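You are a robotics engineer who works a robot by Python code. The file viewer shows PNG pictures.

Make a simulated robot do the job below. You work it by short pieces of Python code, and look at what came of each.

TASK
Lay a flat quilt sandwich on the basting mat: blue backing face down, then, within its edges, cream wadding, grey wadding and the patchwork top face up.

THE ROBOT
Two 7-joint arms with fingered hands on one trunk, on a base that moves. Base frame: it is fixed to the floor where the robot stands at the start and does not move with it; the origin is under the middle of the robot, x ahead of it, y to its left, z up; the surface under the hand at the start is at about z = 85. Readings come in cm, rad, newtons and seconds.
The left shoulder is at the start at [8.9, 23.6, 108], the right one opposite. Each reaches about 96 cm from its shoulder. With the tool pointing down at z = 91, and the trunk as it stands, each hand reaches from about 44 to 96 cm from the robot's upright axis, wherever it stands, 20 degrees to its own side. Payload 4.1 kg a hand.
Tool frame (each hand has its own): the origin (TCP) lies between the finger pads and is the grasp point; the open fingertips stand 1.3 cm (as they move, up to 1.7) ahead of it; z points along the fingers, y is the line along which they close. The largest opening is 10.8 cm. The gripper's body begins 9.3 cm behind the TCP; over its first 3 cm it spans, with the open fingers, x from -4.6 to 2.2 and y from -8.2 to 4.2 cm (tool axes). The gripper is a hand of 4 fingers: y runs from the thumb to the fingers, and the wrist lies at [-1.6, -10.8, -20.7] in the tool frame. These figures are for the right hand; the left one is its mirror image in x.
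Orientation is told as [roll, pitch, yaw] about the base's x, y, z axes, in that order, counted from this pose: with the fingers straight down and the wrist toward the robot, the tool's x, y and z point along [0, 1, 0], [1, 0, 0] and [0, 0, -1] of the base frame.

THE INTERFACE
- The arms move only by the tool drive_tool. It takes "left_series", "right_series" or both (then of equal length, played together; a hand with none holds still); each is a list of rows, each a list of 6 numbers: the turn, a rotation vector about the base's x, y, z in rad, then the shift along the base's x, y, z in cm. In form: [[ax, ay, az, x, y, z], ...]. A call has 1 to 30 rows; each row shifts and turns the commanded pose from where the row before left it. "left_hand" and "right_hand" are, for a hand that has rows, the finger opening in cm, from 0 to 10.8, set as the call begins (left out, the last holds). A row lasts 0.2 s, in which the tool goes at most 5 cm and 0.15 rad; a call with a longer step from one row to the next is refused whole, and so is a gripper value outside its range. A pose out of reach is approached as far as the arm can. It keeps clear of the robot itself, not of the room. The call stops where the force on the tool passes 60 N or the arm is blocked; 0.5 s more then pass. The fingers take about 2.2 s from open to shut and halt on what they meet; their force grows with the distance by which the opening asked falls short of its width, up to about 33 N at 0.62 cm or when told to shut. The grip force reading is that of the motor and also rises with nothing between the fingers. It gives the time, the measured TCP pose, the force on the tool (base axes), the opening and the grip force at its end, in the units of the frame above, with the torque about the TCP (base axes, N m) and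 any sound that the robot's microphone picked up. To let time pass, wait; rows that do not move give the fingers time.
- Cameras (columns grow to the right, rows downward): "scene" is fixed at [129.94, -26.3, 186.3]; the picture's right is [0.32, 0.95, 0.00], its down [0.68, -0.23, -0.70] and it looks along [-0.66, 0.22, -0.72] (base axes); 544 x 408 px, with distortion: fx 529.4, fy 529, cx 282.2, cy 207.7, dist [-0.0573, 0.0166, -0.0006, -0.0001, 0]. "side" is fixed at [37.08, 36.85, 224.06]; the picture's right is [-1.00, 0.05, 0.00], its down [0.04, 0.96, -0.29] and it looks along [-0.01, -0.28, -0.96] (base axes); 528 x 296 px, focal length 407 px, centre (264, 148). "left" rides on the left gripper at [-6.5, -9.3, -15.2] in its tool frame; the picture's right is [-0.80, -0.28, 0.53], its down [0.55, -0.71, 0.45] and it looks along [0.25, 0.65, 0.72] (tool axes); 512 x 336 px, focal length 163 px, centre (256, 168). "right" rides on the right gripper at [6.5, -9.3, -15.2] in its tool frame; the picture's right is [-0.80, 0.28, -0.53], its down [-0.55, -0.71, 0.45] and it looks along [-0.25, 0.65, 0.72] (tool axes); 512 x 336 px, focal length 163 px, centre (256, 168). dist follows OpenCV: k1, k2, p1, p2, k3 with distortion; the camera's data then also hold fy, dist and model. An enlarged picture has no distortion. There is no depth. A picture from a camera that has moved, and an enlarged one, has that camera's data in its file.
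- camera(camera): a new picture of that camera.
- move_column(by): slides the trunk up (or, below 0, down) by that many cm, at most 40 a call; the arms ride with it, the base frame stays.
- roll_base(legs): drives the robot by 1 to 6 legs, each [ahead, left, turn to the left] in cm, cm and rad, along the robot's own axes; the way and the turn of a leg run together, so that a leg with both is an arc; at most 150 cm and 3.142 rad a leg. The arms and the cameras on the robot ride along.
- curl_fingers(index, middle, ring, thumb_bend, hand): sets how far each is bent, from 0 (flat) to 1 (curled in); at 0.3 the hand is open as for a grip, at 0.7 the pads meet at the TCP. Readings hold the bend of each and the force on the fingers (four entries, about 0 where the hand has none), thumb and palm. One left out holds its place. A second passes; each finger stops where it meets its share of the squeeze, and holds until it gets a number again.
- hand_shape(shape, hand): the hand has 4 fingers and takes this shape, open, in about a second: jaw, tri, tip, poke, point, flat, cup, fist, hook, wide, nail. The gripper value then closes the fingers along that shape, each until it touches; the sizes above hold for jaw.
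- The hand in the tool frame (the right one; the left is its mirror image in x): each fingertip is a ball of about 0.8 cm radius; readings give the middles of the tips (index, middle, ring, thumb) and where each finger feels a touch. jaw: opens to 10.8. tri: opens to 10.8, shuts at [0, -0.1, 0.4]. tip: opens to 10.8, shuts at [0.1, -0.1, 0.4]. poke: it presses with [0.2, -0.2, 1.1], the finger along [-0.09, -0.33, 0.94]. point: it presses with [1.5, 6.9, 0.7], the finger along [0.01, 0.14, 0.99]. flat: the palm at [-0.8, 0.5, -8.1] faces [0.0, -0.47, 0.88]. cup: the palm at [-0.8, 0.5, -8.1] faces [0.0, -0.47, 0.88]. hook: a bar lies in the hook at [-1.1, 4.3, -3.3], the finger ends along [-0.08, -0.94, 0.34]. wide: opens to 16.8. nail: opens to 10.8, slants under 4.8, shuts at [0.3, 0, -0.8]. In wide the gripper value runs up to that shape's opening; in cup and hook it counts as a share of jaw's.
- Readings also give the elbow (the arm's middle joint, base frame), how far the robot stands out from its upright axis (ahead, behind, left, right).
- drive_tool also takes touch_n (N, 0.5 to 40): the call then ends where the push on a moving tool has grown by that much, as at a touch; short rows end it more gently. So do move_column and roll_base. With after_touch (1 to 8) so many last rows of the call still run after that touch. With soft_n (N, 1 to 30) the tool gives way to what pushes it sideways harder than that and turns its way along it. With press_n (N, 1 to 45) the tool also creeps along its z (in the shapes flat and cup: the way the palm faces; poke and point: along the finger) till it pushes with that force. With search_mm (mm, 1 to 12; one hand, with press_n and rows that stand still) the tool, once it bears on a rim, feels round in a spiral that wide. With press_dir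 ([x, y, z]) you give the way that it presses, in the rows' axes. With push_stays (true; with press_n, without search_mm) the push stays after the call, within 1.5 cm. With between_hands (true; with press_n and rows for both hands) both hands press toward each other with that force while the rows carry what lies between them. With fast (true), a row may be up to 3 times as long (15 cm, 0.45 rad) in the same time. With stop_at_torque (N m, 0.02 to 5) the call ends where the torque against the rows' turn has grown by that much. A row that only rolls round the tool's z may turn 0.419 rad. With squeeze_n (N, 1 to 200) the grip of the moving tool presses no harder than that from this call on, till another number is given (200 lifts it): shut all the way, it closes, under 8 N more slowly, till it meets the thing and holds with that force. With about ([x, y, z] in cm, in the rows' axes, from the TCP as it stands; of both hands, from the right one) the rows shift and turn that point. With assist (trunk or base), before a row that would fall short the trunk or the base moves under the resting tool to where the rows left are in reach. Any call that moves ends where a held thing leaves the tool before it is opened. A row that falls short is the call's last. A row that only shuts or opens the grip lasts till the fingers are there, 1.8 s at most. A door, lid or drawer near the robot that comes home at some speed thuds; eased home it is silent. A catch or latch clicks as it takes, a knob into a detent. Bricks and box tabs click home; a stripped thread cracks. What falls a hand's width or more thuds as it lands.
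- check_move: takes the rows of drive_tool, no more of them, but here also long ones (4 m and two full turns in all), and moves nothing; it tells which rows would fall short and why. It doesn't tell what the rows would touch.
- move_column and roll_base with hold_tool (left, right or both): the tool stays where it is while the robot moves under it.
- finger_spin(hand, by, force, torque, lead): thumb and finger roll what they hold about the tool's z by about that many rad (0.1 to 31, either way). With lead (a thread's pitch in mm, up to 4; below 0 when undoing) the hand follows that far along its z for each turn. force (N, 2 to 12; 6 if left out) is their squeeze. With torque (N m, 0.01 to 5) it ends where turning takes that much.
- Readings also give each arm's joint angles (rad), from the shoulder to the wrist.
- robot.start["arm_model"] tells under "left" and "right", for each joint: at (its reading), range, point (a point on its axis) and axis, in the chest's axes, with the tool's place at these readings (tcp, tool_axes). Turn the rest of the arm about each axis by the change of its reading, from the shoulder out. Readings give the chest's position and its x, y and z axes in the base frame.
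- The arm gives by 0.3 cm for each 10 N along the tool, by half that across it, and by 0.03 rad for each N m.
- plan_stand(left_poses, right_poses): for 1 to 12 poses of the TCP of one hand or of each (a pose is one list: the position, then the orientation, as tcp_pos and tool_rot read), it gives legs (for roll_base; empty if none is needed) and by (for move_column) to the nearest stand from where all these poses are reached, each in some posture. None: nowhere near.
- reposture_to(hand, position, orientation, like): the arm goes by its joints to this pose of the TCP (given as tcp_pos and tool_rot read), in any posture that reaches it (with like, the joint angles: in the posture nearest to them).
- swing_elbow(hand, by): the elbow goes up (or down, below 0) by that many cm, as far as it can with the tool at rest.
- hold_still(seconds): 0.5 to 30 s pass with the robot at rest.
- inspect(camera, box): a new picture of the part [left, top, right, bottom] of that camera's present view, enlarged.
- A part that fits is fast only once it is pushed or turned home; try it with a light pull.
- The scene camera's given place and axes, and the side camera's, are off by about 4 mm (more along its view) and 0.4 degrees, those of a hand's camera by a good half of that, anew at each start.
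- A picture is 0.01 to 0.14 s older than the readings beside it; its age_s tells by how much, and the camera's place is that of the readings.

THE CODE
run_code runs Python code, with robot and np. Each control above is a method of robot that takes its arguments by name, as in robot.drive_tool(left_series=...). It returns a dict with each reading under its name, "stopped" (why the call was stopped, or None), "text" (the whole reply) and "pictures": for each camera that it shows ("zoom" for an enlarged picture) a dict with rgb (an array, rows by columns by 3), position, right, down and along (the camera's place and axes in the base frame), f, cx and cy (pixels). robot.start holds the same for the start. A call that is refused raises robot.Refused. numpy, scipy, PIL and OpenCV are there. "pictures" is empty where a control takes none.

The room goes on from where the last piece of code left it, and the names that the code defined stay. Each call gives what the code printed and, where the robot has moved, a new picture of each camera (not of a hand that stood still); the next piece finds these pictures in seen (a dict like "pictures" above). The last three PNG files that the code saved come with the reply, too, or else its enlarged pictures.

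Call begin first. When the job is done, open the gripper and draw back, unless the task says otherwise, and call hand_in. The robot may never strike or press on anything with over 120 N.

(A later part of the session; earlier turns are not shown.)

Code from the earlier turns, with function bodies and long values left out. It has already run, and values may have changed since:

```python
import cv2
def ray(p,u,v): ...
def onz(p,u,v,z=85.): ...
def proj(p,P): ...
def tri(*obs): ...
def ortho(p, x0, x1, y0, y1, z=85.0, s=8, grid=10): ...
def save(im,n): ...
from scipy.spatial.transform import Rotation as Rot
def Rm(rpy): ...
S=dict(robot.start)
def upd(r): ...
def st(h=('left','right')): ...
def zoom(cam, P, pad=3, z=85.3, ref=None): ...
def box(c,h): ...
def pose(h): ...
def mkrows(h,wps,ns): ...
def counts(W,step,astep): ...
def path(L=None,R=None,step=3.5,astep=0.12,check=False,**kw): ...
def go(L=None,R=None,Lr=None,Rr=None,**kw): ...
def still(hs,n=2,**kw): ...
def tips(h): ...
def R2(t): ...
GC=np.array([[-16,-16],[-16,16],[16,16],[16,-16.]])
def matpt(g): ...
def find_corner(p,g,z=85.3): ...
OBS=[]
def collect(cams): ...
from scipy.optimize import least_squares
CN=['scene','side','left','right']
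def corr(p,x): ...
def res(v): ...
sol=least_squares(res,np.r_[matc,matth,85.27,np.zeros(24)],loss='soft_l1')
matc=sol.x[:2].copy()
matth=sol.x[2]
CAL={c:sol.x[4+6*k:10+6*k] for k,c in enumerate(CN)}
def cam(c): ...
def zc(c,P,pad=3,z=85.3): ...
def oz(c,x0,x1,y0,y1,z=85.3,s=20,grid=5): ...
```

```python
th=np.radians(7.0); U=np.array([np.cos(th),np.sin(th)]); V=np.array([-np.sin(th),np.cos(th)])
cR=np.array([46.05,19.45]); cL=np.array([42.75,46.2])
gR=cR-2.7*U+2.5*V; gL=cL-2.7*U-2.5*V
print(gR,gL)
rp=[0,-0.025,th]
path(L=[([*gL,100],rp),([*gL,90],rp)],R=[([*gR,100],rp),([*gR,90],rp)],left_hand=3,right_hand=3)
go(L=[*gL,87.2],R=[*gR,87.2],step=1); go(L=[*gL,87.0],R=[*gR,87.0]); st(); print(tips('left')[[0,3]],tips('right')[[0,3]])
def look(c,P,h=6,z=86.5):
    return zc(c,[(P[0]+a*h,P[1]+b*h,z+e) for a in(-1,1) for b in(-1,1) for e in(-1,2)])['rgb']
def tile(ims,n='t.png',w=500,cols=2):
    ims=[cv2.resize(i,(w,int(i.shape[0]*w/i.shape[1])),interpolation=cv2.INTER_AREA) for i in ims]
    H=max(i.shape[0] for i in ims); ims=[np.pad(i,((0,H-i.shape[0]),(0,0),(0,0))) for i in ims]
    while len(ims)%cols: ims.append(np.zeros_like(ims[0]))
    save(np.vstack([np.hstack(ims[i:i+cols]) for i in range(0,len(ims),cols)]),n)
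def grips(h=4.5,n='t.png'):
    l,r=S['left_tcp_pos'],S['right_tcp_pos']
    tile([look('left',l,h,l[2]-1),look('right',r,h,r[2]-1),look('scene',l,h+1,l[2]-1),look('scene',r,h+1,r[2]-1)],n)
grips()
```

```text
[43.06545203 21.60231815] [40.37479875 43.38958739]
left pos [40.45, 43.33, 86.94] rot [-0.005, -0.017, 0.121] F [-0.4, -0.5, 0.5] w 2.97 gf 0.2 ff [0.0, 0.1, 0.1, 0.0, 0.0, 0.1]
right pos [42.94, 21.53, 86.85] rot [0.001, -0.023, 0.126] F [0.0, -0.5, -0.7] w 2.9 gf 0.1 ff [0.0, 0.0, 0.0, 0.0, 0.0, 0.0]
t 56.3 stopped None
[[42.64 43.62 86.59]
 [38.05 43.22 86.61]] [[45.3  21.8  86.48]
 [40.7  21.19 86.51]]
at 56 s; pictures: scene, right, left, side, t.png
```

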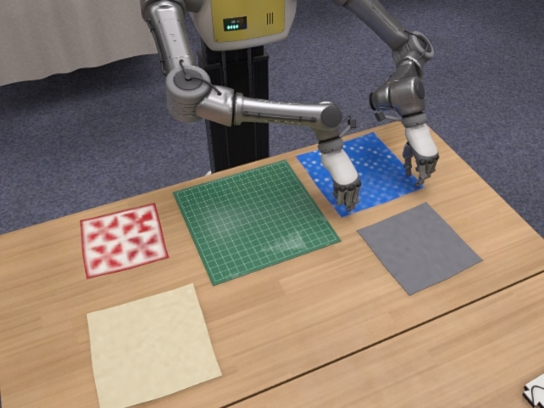

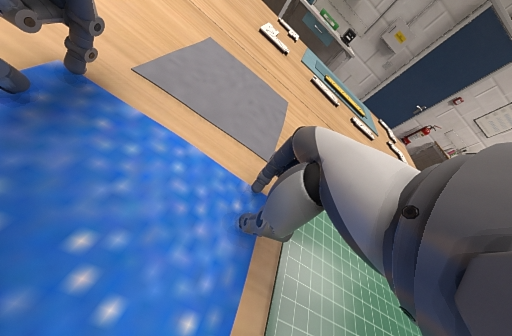

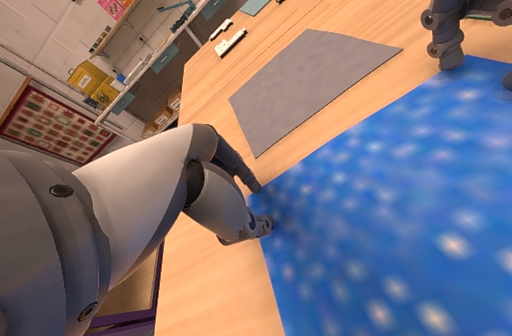

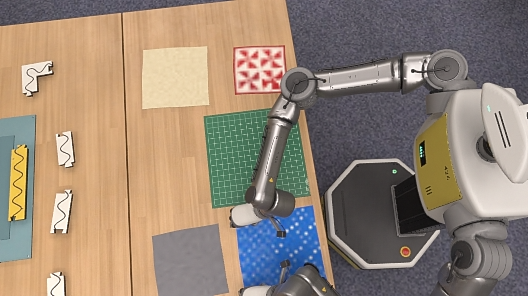

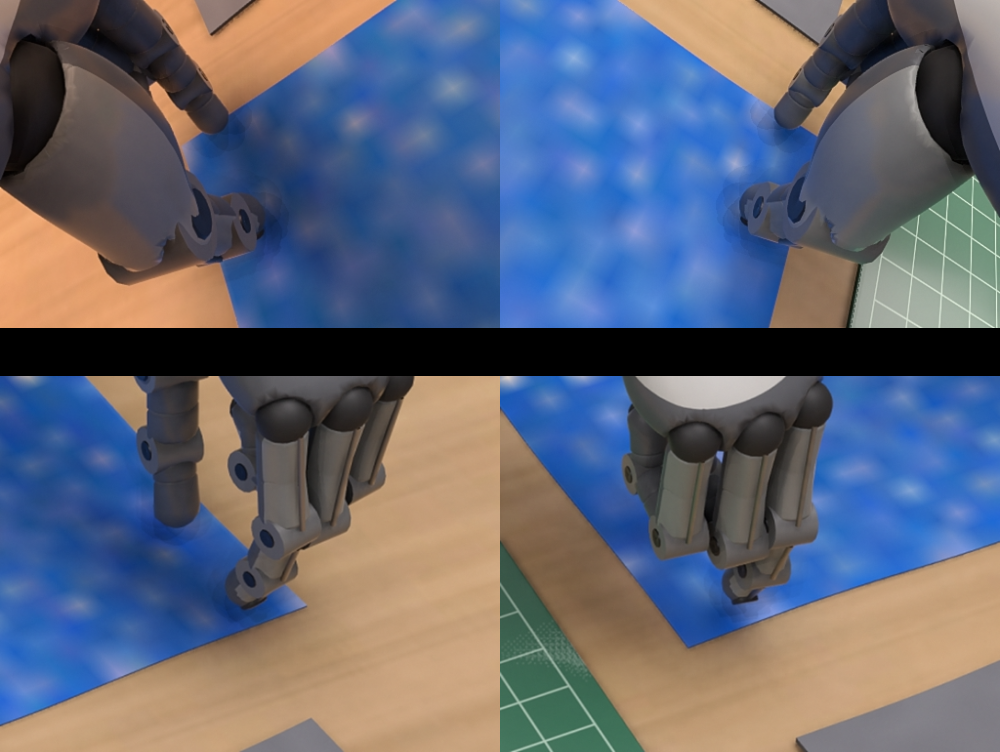

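```python
r=still(['right'],8,press_n=3); st('right'); print(tips('right')[[0,3]]); print(r['text'][:300])
r=still(['right'],8,press_n=3,right_hand=0,squeeze_n=12); st('right'); print(tips('right')[[0,3]])
grips()
```

```text
right pos [42.98, 21.63, 86.33] rot [0.002, -0.019, 0.123] F [-0.6, -0.1, 3.4] w 2.88 gf 0.0 ff [0.1, 0.1, 0.0, 0.0, 0.0, 0.1]
t 58.1 stopped None
[[45.34 21.89 85.96]
 [40.62 21.22 86.06]]
time_s: 58.1
left_tcp_pos: [40.41, 43.33, 86.96]
left_tool_rot: [-0.005, -0.017, 0.121]
left_contact_force: [-1.0, 0.0, 0.5]
left_mean force: [-0.07, -0.06, 0.02]
left_torque: [-0.03, 0.01, 0.01]
left_width: 2.97
left_gripper_force: 0.2
left_shape: tip
left_bend: [0.59, 0.93, 0.95, 0.59]
left_finger
right pos [42.99, 21.69, 86.53] rot [-0.002, -0.021, 0.126] F [-0.6, -0.2, 1.9] w 0.0 gf 12.1 ff [0.0, 0.0, 0.0, 0.0, 0.0, 0.0]
t 61.2 stopped None
[[43.4  21.94 86.24]
 [42.37 21.77 86.03]]
at 62 s; pictures: scene, right, side, t.png
```

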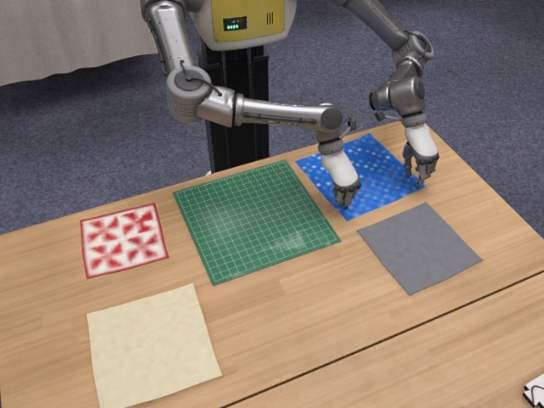

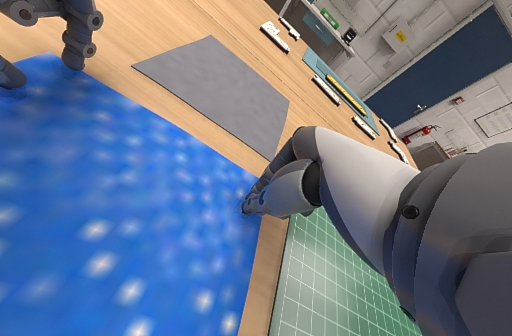

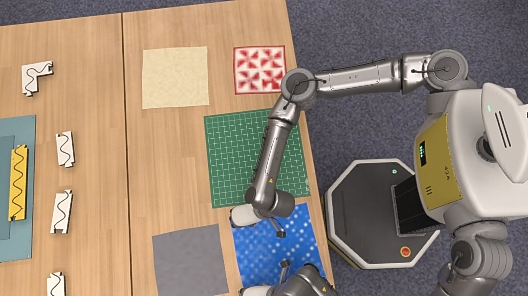

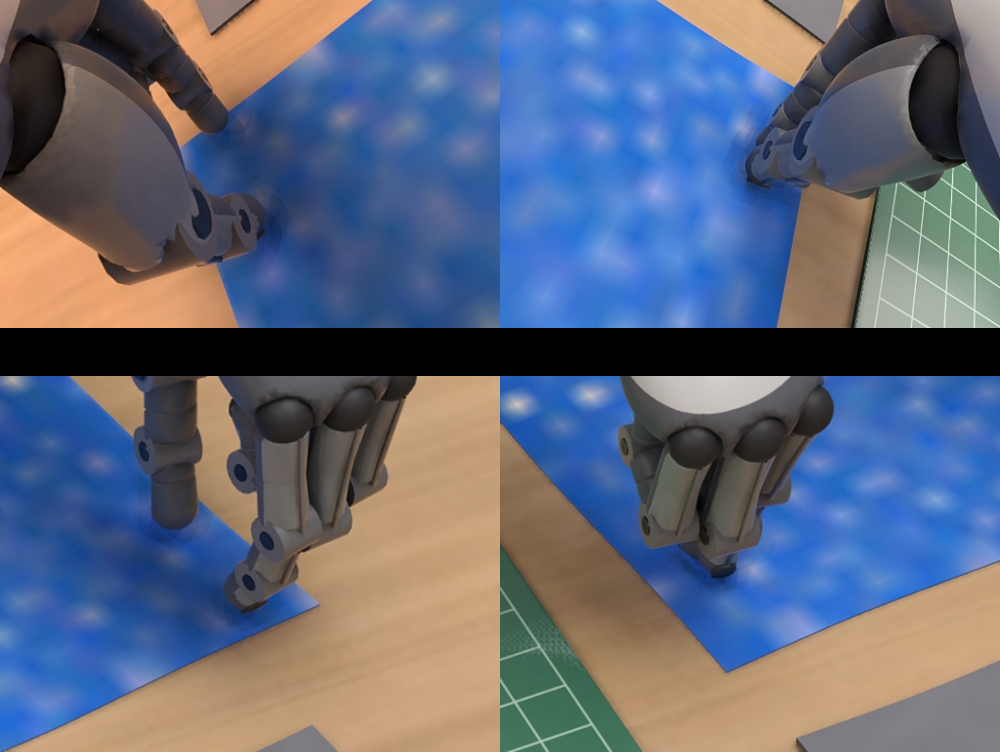

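```python
p=np.array(S['right_tcp_pos'])
go(R=p+[0,0,2.5],step=0.8); st('right')
grips()
save(oz('scene',12,52,12,52,z=85.1),'a.png')
```

```text
right pos [42.88, 21.81, 88.96] rot [-0.001, -0.023, 0.125] F [-1.2, 0.0, 0.8] w 0.0 gf 11.9 ff [0.1, 0.1, 0.0, 0.1, 0.1, 0.0]
t 65.5 stopped None
at 67 s; pictures: scene, right, side, t.png, a.png
```

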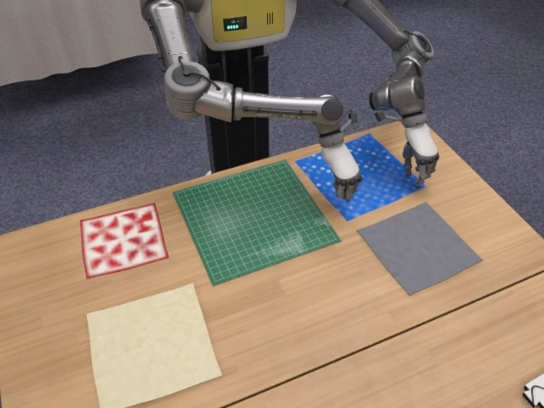

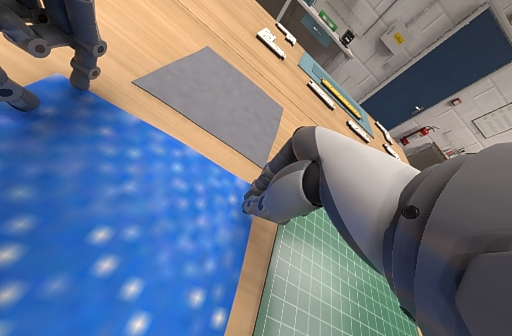

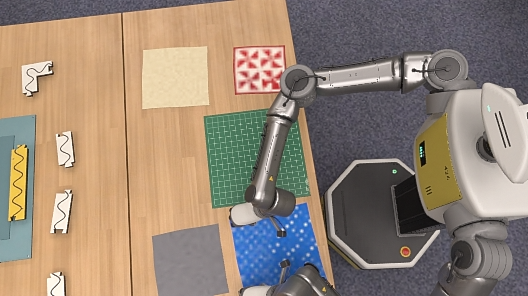

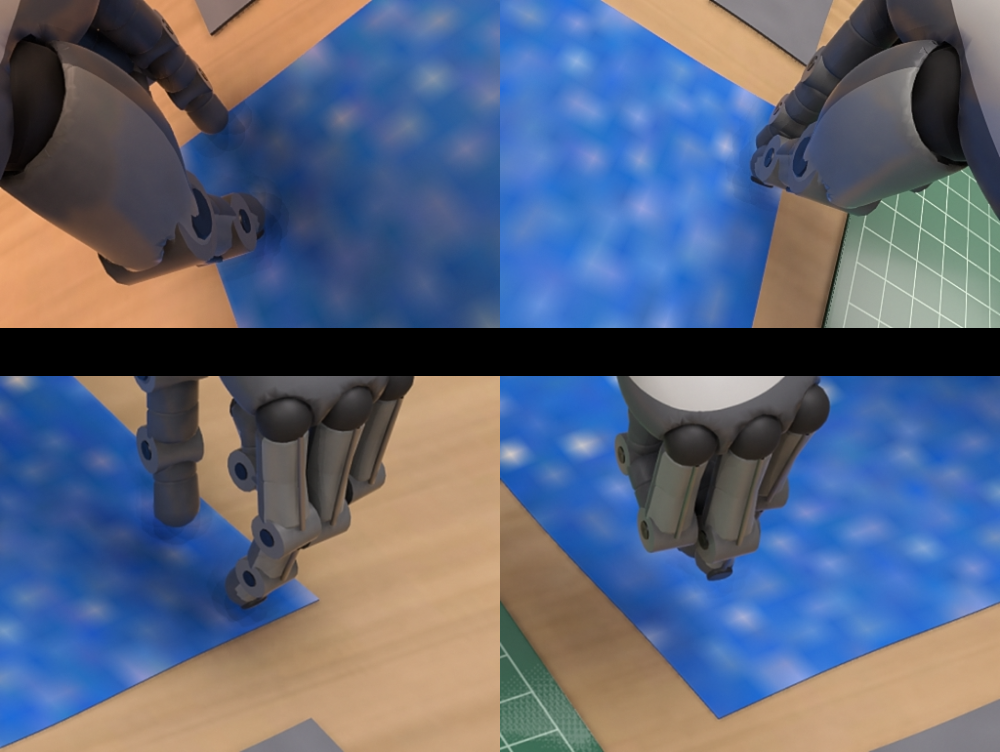

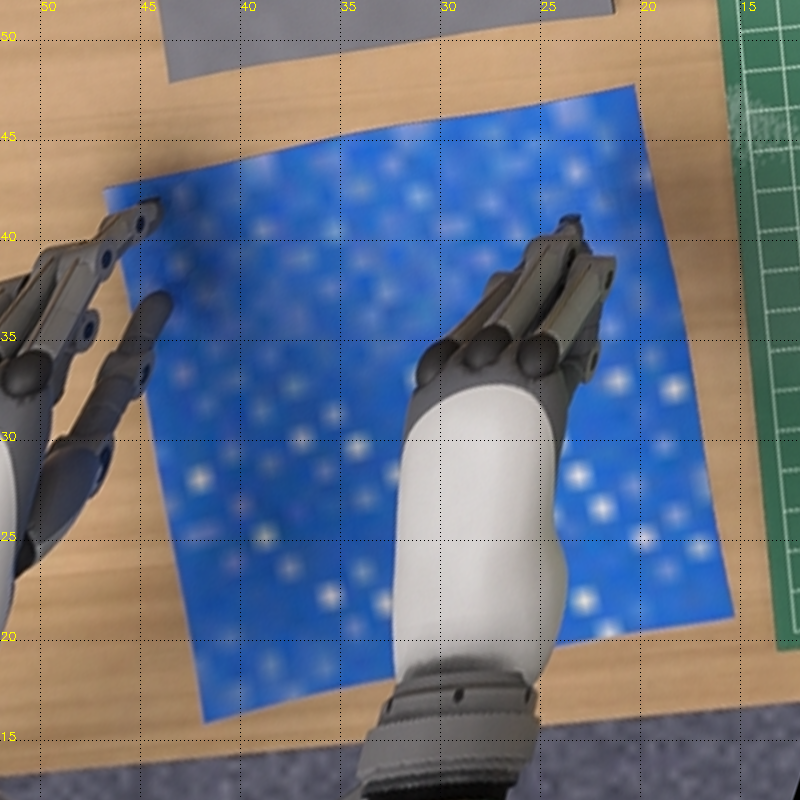

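```python
def frame(cR,cL):
    cR=np.array(cR,float);cL=np.array(cL,float);V=(cL-cR)/np.linalg.norm(cL-cR);U=np.array([V[1],-V[0]]);return cR,cL,U,V,np.arctan2(U[1],U[0])
cR,cL,U,V,th=frame([47.75,20.3],[42.6,46.75])
gR=cR-4.0*U+2.5*V
rp=[0,0.0,th]
go(R=[*gR,88.5],Rr=rp,L=np.array(S['left_tcp_pos'])+[0,0,2],right_hand=5)
go(R=[*gR,86.9],step=1)
r=still(['right'],8,press_n=6); st('right'); print(tips('right')[[0,3]])
ims=[look('right',gR,5.5,86),look('scene',gR,6,86)]
for w in (3.5,2):
    r=still(['right'],5,press_n=6,right_hand=w); st('right'); print(tips('right')[[0,3]])
    ims+=[look('right',gR,5.5,86),look('scene',gR,6,86)]
tile(ims)
```

```text
right pos [43.24, 21.95, 86.31] rot [0.0, -0.005, 0.196] F [-0.1, 0.3, 6.5] w 4.83 gf 0.0 ff [3.1, 0.1, 0.0, 0.0, 0.0, 0.1]
t 73.5 stopped None
[[46.36 22.65 85.78]
 [40.08 21.03 85.99]]
right pos [43.28, 22.02, 86.2] rot [-0.002, -0.004, 0.194] F [-0.1, -0.1, 3.5] w 2.25 gf 3.4 ff [0.0, 0.0, 0.0, 0.1, 0.0, 0.0]
t 75.0 stopped None
[[44.29 22.45 85.96]
 [41.93 21.75 86.12]]
right pos [43.24, 21.91, 86.37] rot [0.0, -0.004, 0.194] F [0.7, 0.6, 5.8] w 1.32 gf 1.1 ff [0.8, 0.2, 0.1, 0.1, 0.0, 0.0]
t 77.1 stopped None
[[44.34 22.2  85.94]
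 [41.86 21.67 86.01]]
at 77 s; pictures: scene, right, left, side, t.png
```

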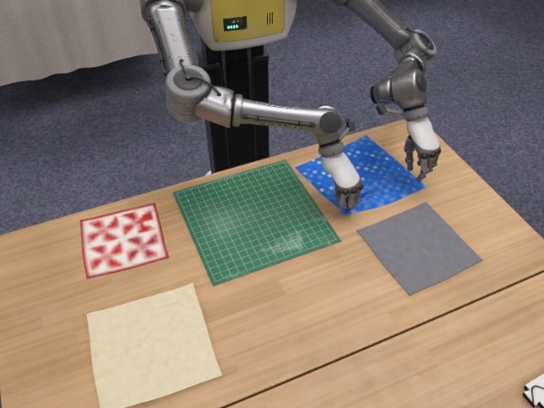

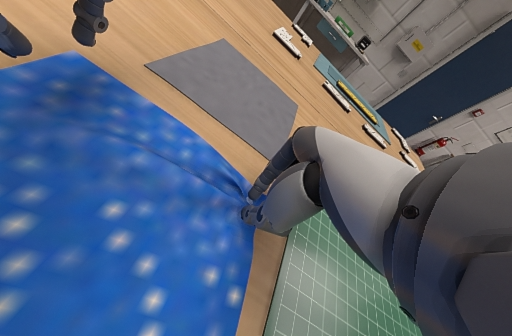

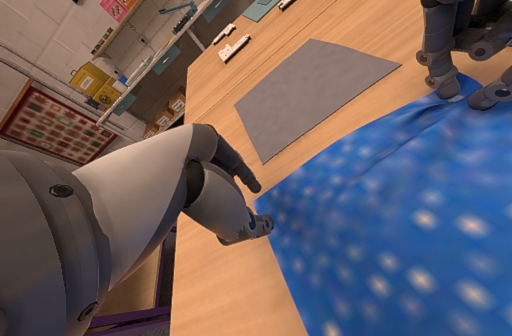

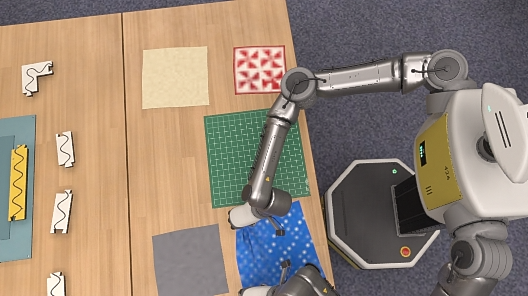

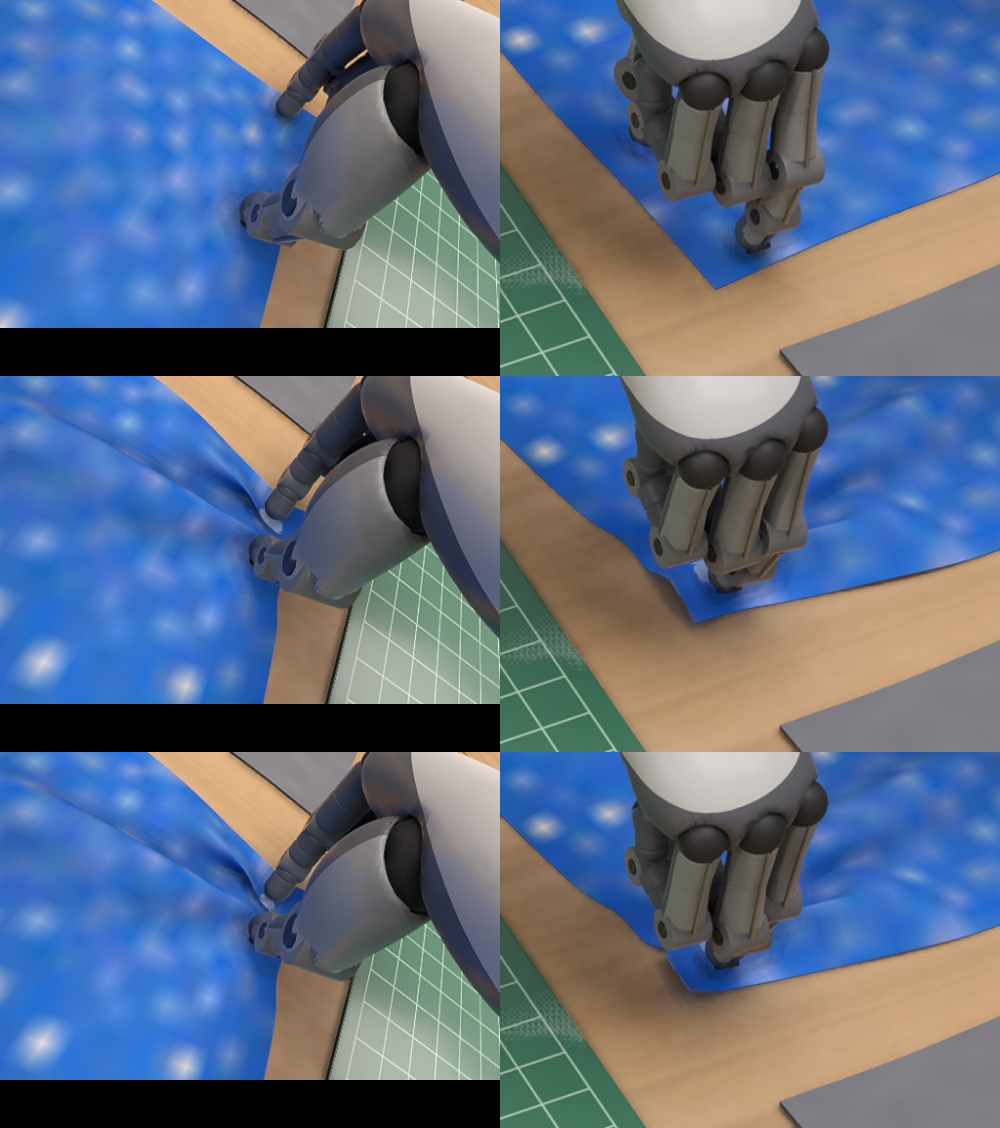

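```python
r=still(['right'],6,press_n=5,right_hand=0,squeeze_n=15); st('right'); print(tips('right')[[0,3]])
p=np.array(S['right_tcp_pos'])
go(R=p+[0,0,1.0],step=0.5); st('right')
grips()
save(oz('scene',12,52,12,52,z=85.1),'a.png')
save(oz('left',30,50,35,52,z=85.1,s=30,grid=2),'b.png')
```

```text
right pos [43.32, 21.9, 86.19] rot [0.0, -0.005, 0.194] F [1.7, -0.5, 5.2] w 0.62 gf 15.5 ff [0.0, 0.1, 0.0, 0.1, 0.0, 0.0]
t 79.6 stopped None
[[43.24 22.61 86.04]
 [42.68 22.   86.  ]]
STOPPED stopped in row 2 (right hand): the held thing left the tool; the commanded pose is now the measured one
right pos [43.24, 21.82, 86.96] rot [-0.002, -0.004, 0.194] F [0.6, 0.2, 0.7] w 0.0 gf 7.1 ff [0.1, 0.0, 0.1, 0.1, 0.0, 0.0]
t 80.9 stopped stopped in row 2 (right hand): the held thing left the tool; the commanded pose is now the measured one
at 81 s; pictures: scene, right, side, t.png, a.png, b.png
```

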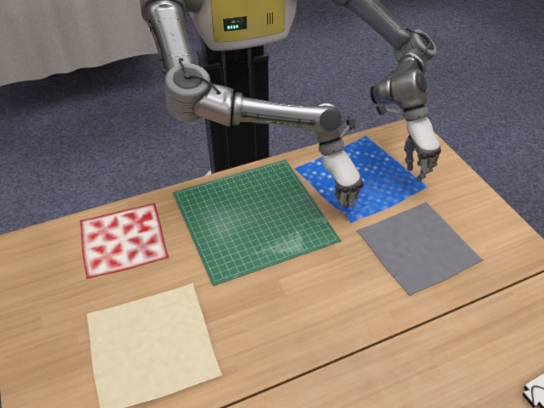

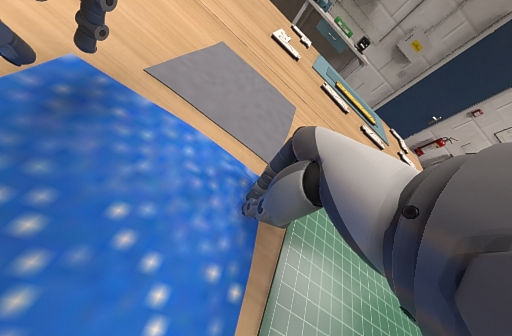

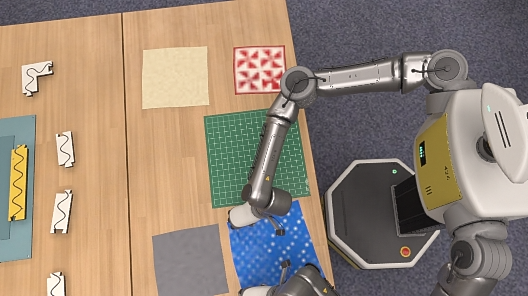

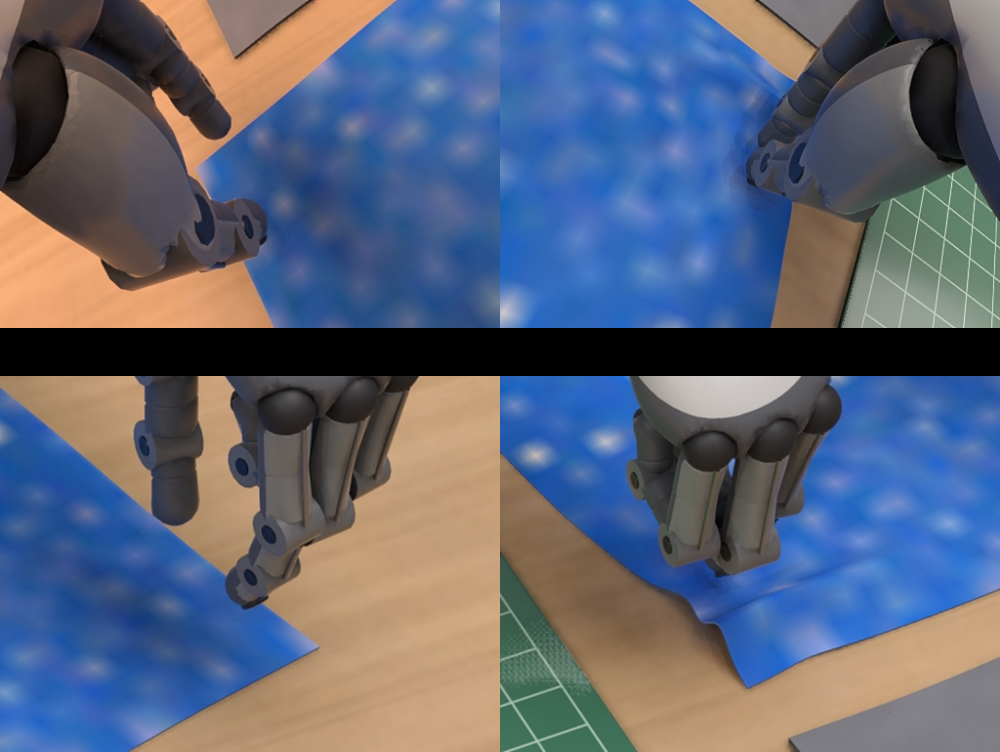

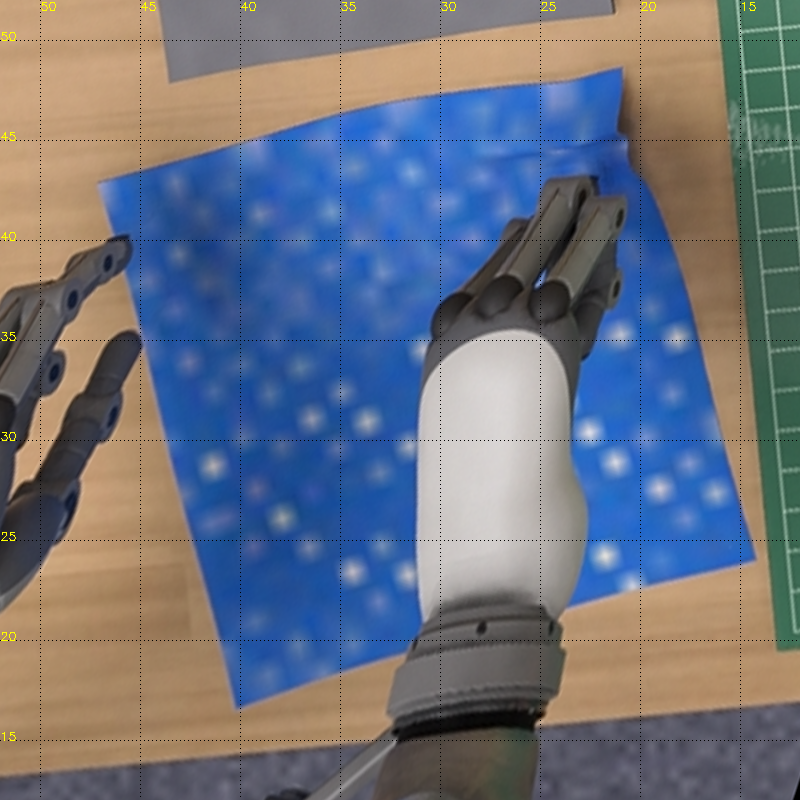

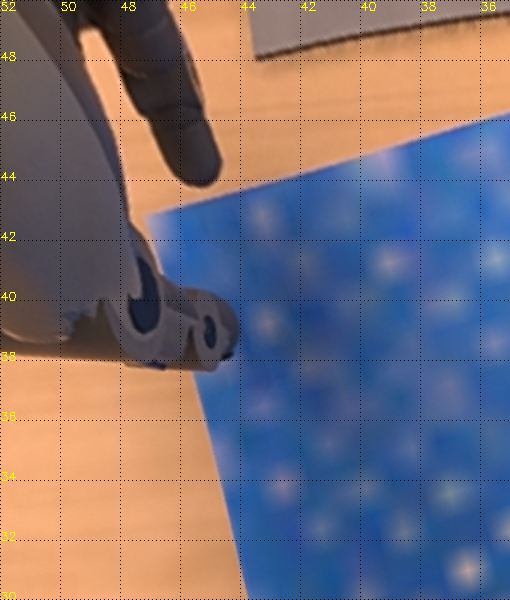

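```python
go(L=np.array(S['left_tcp_pos'])+[-4,4,6],R=np.array(S['right_tcp_pos'])+[-2,-7,7])
for h in ('left','right'): upd(robot.hand_shape(shape='jaw',hand=h))
for w in [6,4,2,0]:
    still(['left','right'],3,left_hand=w,right_hand=w,squeeze_n=200)
    print(w,S['left_width'],S['left_fingertips'],S['left_gripper_force'],'\n  ',S['right_width'],S['right_fingertips'],S['right_gripper_force'])
still(['left','right'],3,left_hand=6,right_hand=6)
save(oz('scene',12,52,12,52,z=85.1),'a.png')
tile([look('right',[44,23],5,85.5),look('scene',[44,23],5,85.5)],w=520)
```

```text
6 5.91 [[-0.89, 3.7, 0.35], [1.04, 3.74, 0.41], [2.82, 3.8, 0.07], [0.4, -3.82, 0.3]] 0.0 
   5.94 [[0.81, 3.86, 0.31], [-0.98, 3.84, 0.42], [-2.63, 3.72, -0.06], [-0.44, -3.74, 0.29]] 0.1
4 4.04 [[-0.79, 2.85, 0.33], [0.95, 2.83, 0.37], [2.82, 2.95, -0.02], [0.13, -2.84, 0.25]] 0.1 
   3.87 [[0.88, 2.85, 0.51], [-1.01, 2.81, 0.44], [-2.74, 2.7, 0.01], [-0.18, -2.84, 0.35]] 0.1
2 2.01 [[-0.88, 1.7, 0.44], [0.98, 1.81, 0.41], [2.74, 1.89, 0.0], [0.14, -1.72, 0.32]] 0.1 
   2.05 [[0.79, 1.78, 0.37], [-1.0, 1.8, 0.39], [-2.72, 1.92, -0.05], [-0.03, -1.92, 0.26]] 0.1
0 0.0 [[-1.0, 0.69, 0.56], [1.08, -0.71, -0.18], [2.84, 0.4, 0.11], [-0.27, 0.22, 0.16]] 33.2 
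   0.01 [[1.1, 0.58, 0.51], [-1.04, -0.68, -0.19], [-2.68, 0.41, 0.05], [0.24, 0.27, 0.01]] 33.2
at 92 s; pictures: scene, right, left, side, a.png, t.png
```

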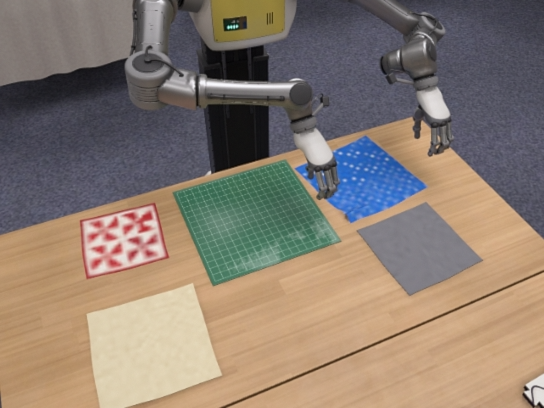

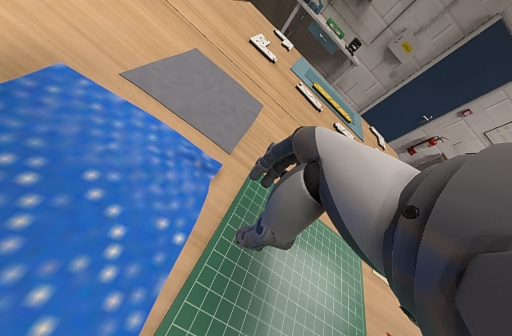

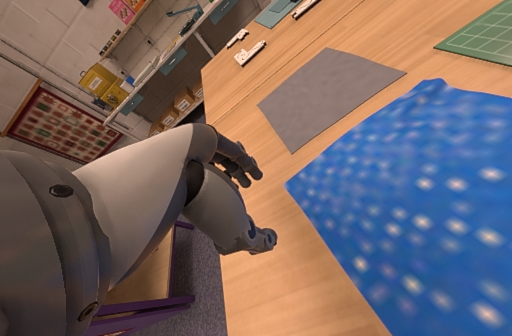

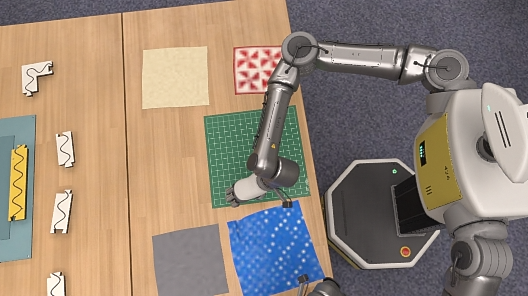

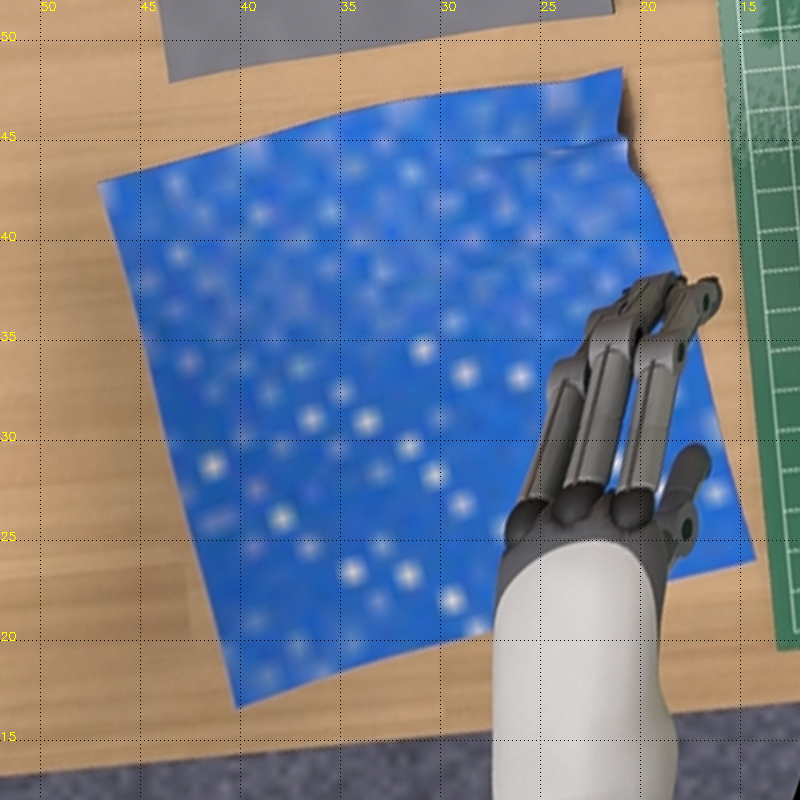

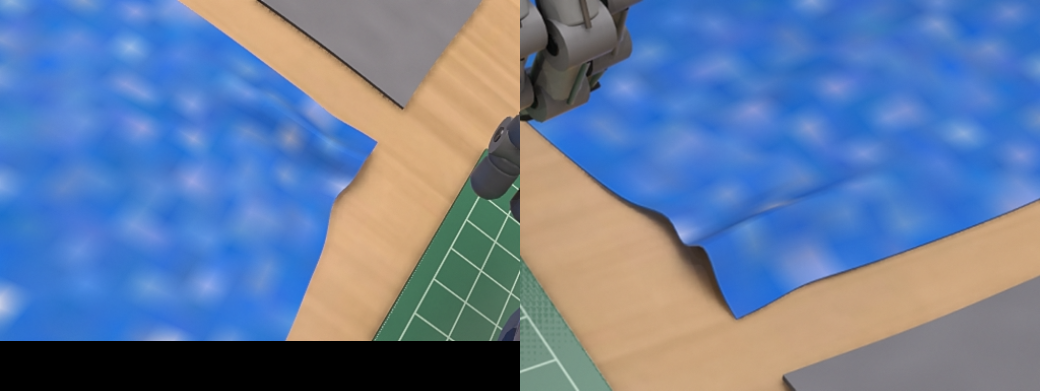

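```python
th=np.radians(14); rp=[0,0,th]
gR=np.array([44.6,22.65]); gL=np.array([40.3,43.3])
go(L=[*gL,90],R=[*gR,90],Lr=rp,Rr=rp,left_hand=4.2,right_hand=4.2)
go(L=[*gL,86.8],R=[*gR,86.8],step=1); st()
B=['left','right']
r=still(B,7,press_n=6); st(); print(tips('left'),tips('right'))
grips(n='t0.png')
r=still(B,10,press_n=6,left_hand=0,right_hand=0); st(); print(S['left_fingertips'],S['right_fingertips'])
grips()
```

```text
left pos [40.44, 43.43, 86.65] rot [0.004, 0.0, 0.243] F [-0.5, -0.1, 1.3] w 4.3 gf 0.0 ff [0.0, 0.1, 0.1, 0.0, 0.0, 0.0]
right pos [44.34, 22.52, 86.67] rot [-0.002, 0.002, 0.249] F [-0.2, -0.4, -0.2] w 4.1 gf 0.0 ff [0.0, 0.1, 0.0, 0.1, 0.0, 0.0]
t 95.0 stopped None
left pos [40.38, 43.34, 86.36] rot [0.003, 0.0, 0.243] F [0.2, -1.2, 7.2] w 4.11 gf 0.0 ff [0.0, 0.0, 0.0, 0.0, 0.0, 0.1]
right pos [44.42, 22.67, 86.23] rot [-0.001, -0.002, 0.247] F [1.0, 1.5, 6.4] w 4.26 gf 0.2 ff [0.0, 0.1, 0.0, 0.1, 0.1, 0.0]
t 96.7 stopped None
[[43.42 43.12 85.92]
 [42.92 45.08 85.94]
 [42.5  46.78 86.34]
 [37.57 42.8  86.06]] [[46.89 24.23 85.86]
 [47.31 22.51 85.82]
 [47.9  20.78 86.23]
 [41.66 21.82 85.95]]
left pos [40.57, 43.38, 86.57] rot [0.003, -0.005, 0.243] F [1.3, 1.9, 11.7] w 0.0 gf 32.9 ff [0.1, 0.0, 0.1, 0.0, 0.1, 0.0]
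right pos [44.43, 22.64, 86.48] rot [-0.001, 0.0, 0.247] F [-0.3, 0.4, 6.1] w 0.02 gf 32.9 ff [0.0, 0.0, 0.1, 0.0, 0.0, 0.0]
t 99.2 stopped None
[[-0.94, 0.2, 0.37], [1.03, 0.22, 0.4], [2.76, -0.02, -0.04], [-0.09, -0.67, 0.34]] [[0.96, 0.26, 0.4], [-1.08, 0.49, 0.52], [-2.66, 0.08, 0.03], [0.03, -1.17, 0.41]]
at 100 s; pictures: scene, right, left, side, t0.png, t.png
```

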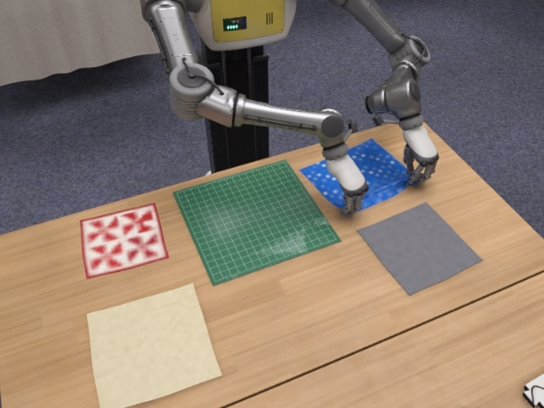

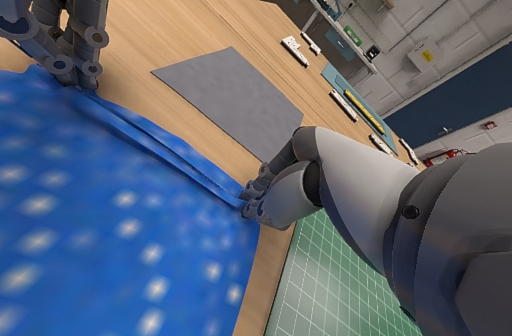

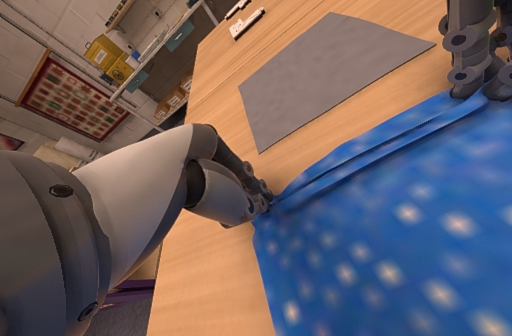

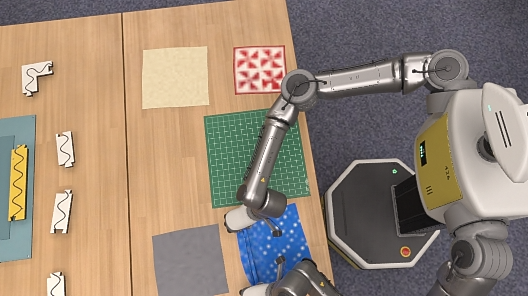

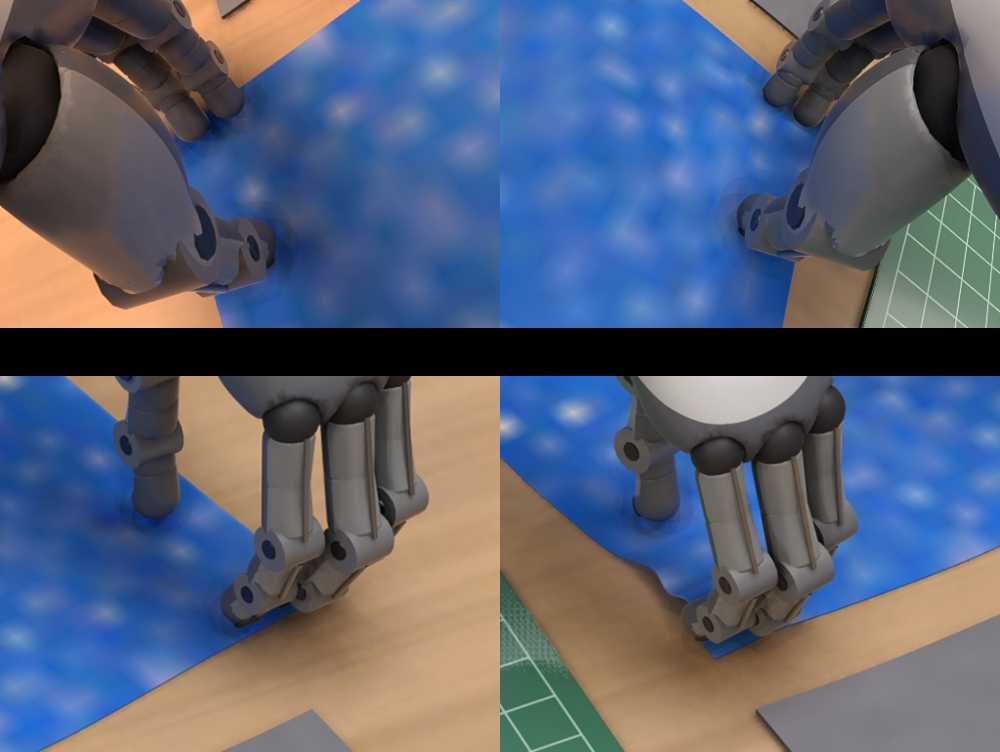

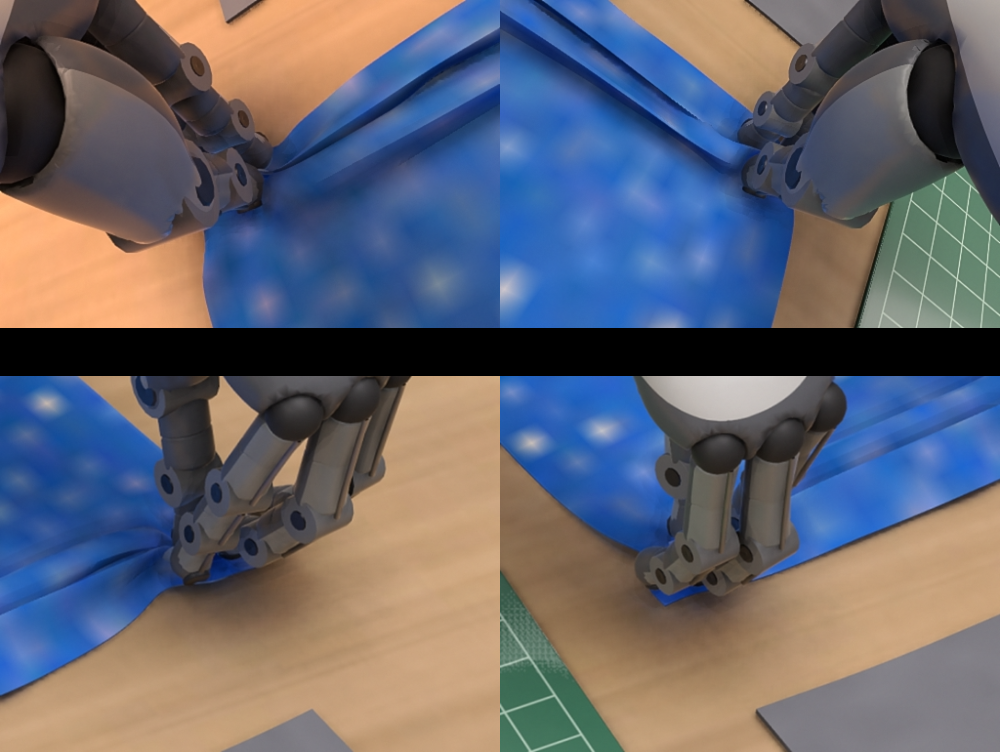

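```python
def P(h): return np.array(S[h+'_tcp_pos'],float)
def mv(d,dR=None,**kw): return go(L=P('left')+d,R=P('right')+(d if dR is None else dR),**kw)
mv(np.array([-0.5,0,4]),step=0.6); st(); print(S['left_fingertips'],S['right_fingertips'])
grips(h=5.5)
```

```text
left pos [39.87, 43.45, 90.22] rot [0.002, -0.002, 0.243] F [-0.7, -1.6, -0.2] w 0.0 gf 33.3 ff [0.1, 0.0, 0.0, 0.0, 0.0, 0.1]
right pos [43.92, 22.69, 90.22] rot [-0.001, -0.002, 0.247] F [-0.1, 0.8, -0.2] w 0.02 gf 32.7 ff [0.1, 0.0, 0.0, 0.1, 0.0, 0.0]
t 102.2 stopped None
[[-1.0, 0.34, 0.5], [1.03, 0.22, 0.4], [2.76, -0.02, -0.04], [-0.13, -0.46, 0.2]] [[0.88, 0.23, 0.4], [-1.0, 0.44, 0.48], [-2.66, 0.08, 0.03], [0.03, -1.17, 0.41]]
at 103 s; pictures: scene, right, left, side, t.png
```

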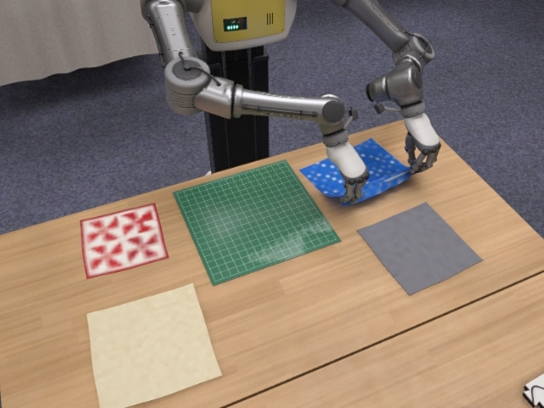

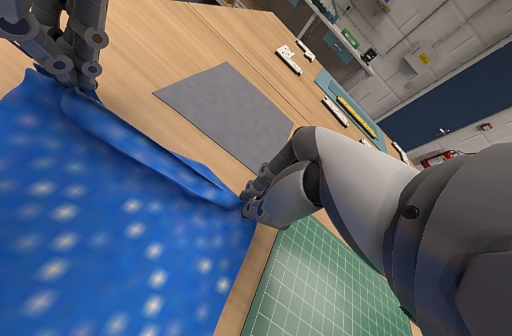

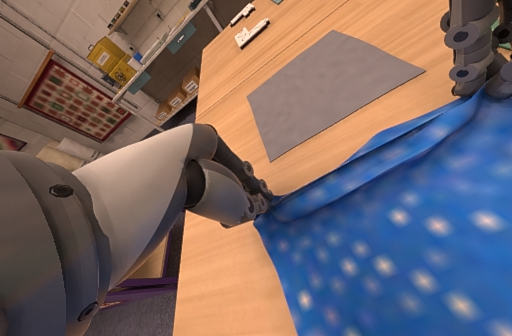

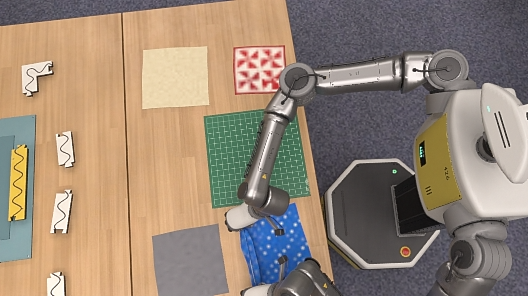

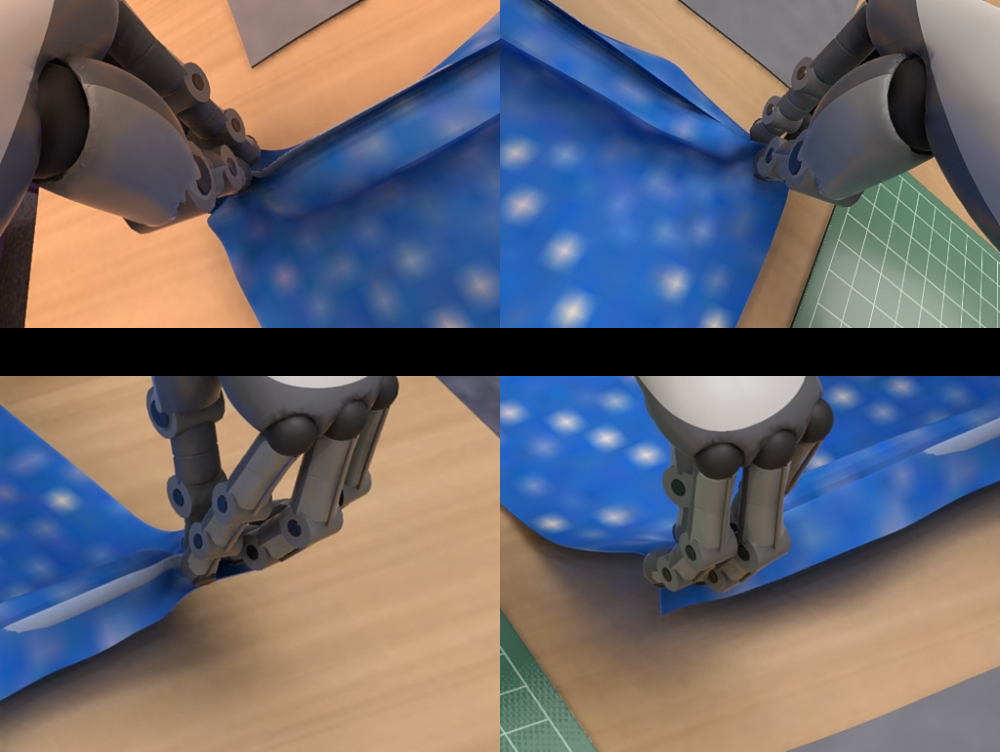

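```python
def pair(c,z,th,sep,pitch=0):
    c=np.array(c,float);V=np.array([-np.sin(th),np.cos(th)])
    return ([*(c+V*sep/2),z],[0,pitch,th]),([*(c-V*sep/2),z],[0,pitch,th])
def ppath(wps,sep,**kw):
    pr=[pair(w[0],w[1],w[2],sep,*w[3:]) for w in wps]
    return path(L=[a for a,b in pr],R=[b for a,b in pr],**kw)
def M(u,v=0): return matc+R2(matth)@np.array([u,v])
c=(P('left')+P('right'))[:2]/2; d=P('left')-P('right'); sep=np.hypot(*d[:2]); a=np.arctan2(-d[0],d[1]); print(c,sep,a)
ppath([(c+[-3,-0.5],100,a),(c+[-6,-1],108,0.15),(c+[-6,-1],115,matth)],sep,step=1.6); st()
ppath([(M(13),115,matth),(M(13),108,matth),(M(-11),87,matth),(M(-20),87,matth)],sep,check=True)
tile([look('scene',c+[-6,-1],17,100),look('scene',c+[-6,-1],13,110)],w=520)
```

```text
[41.895 33.07 ] 21.151361658295198 0.19266680511085732
left pos [34.9, 42.69, 114.83] rot [0.001, 0.004, 0.093] F [0.7, -0.6, 0.0] w 0.0 gf 33.2 ff [0.0, 0.1, 0.0, 0.1, 0.0, 0.0]
right pos [36.93, 21.49, 114.82] rot [0.002, -0.003, 0.091] F [0.9, 1.8, -0.4] w 0.02 gf 33.3 ff [0.0, 0.1, 0.1, 0.1, 0.0, 0.1]
t 110.2 stopped None
every row is in reach
left fingertips at the last pose, as now bent (base frame): [[17.6, 5.4, 86.6], [17.3, 7.4, 86.7], [17.0, 9.1, 87.1], [16.8, 6.1, 86.8]]
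right fingertips at the last pose, as now bent (base frame): [[19.3, -13.5, 86.7], [19.6, -15.5, 86.6], [19.5, -17.2, 87.1], [18.0, -14.6, 86.7]]
at 111 s; pictures: scene, right, left, side, t.png
```

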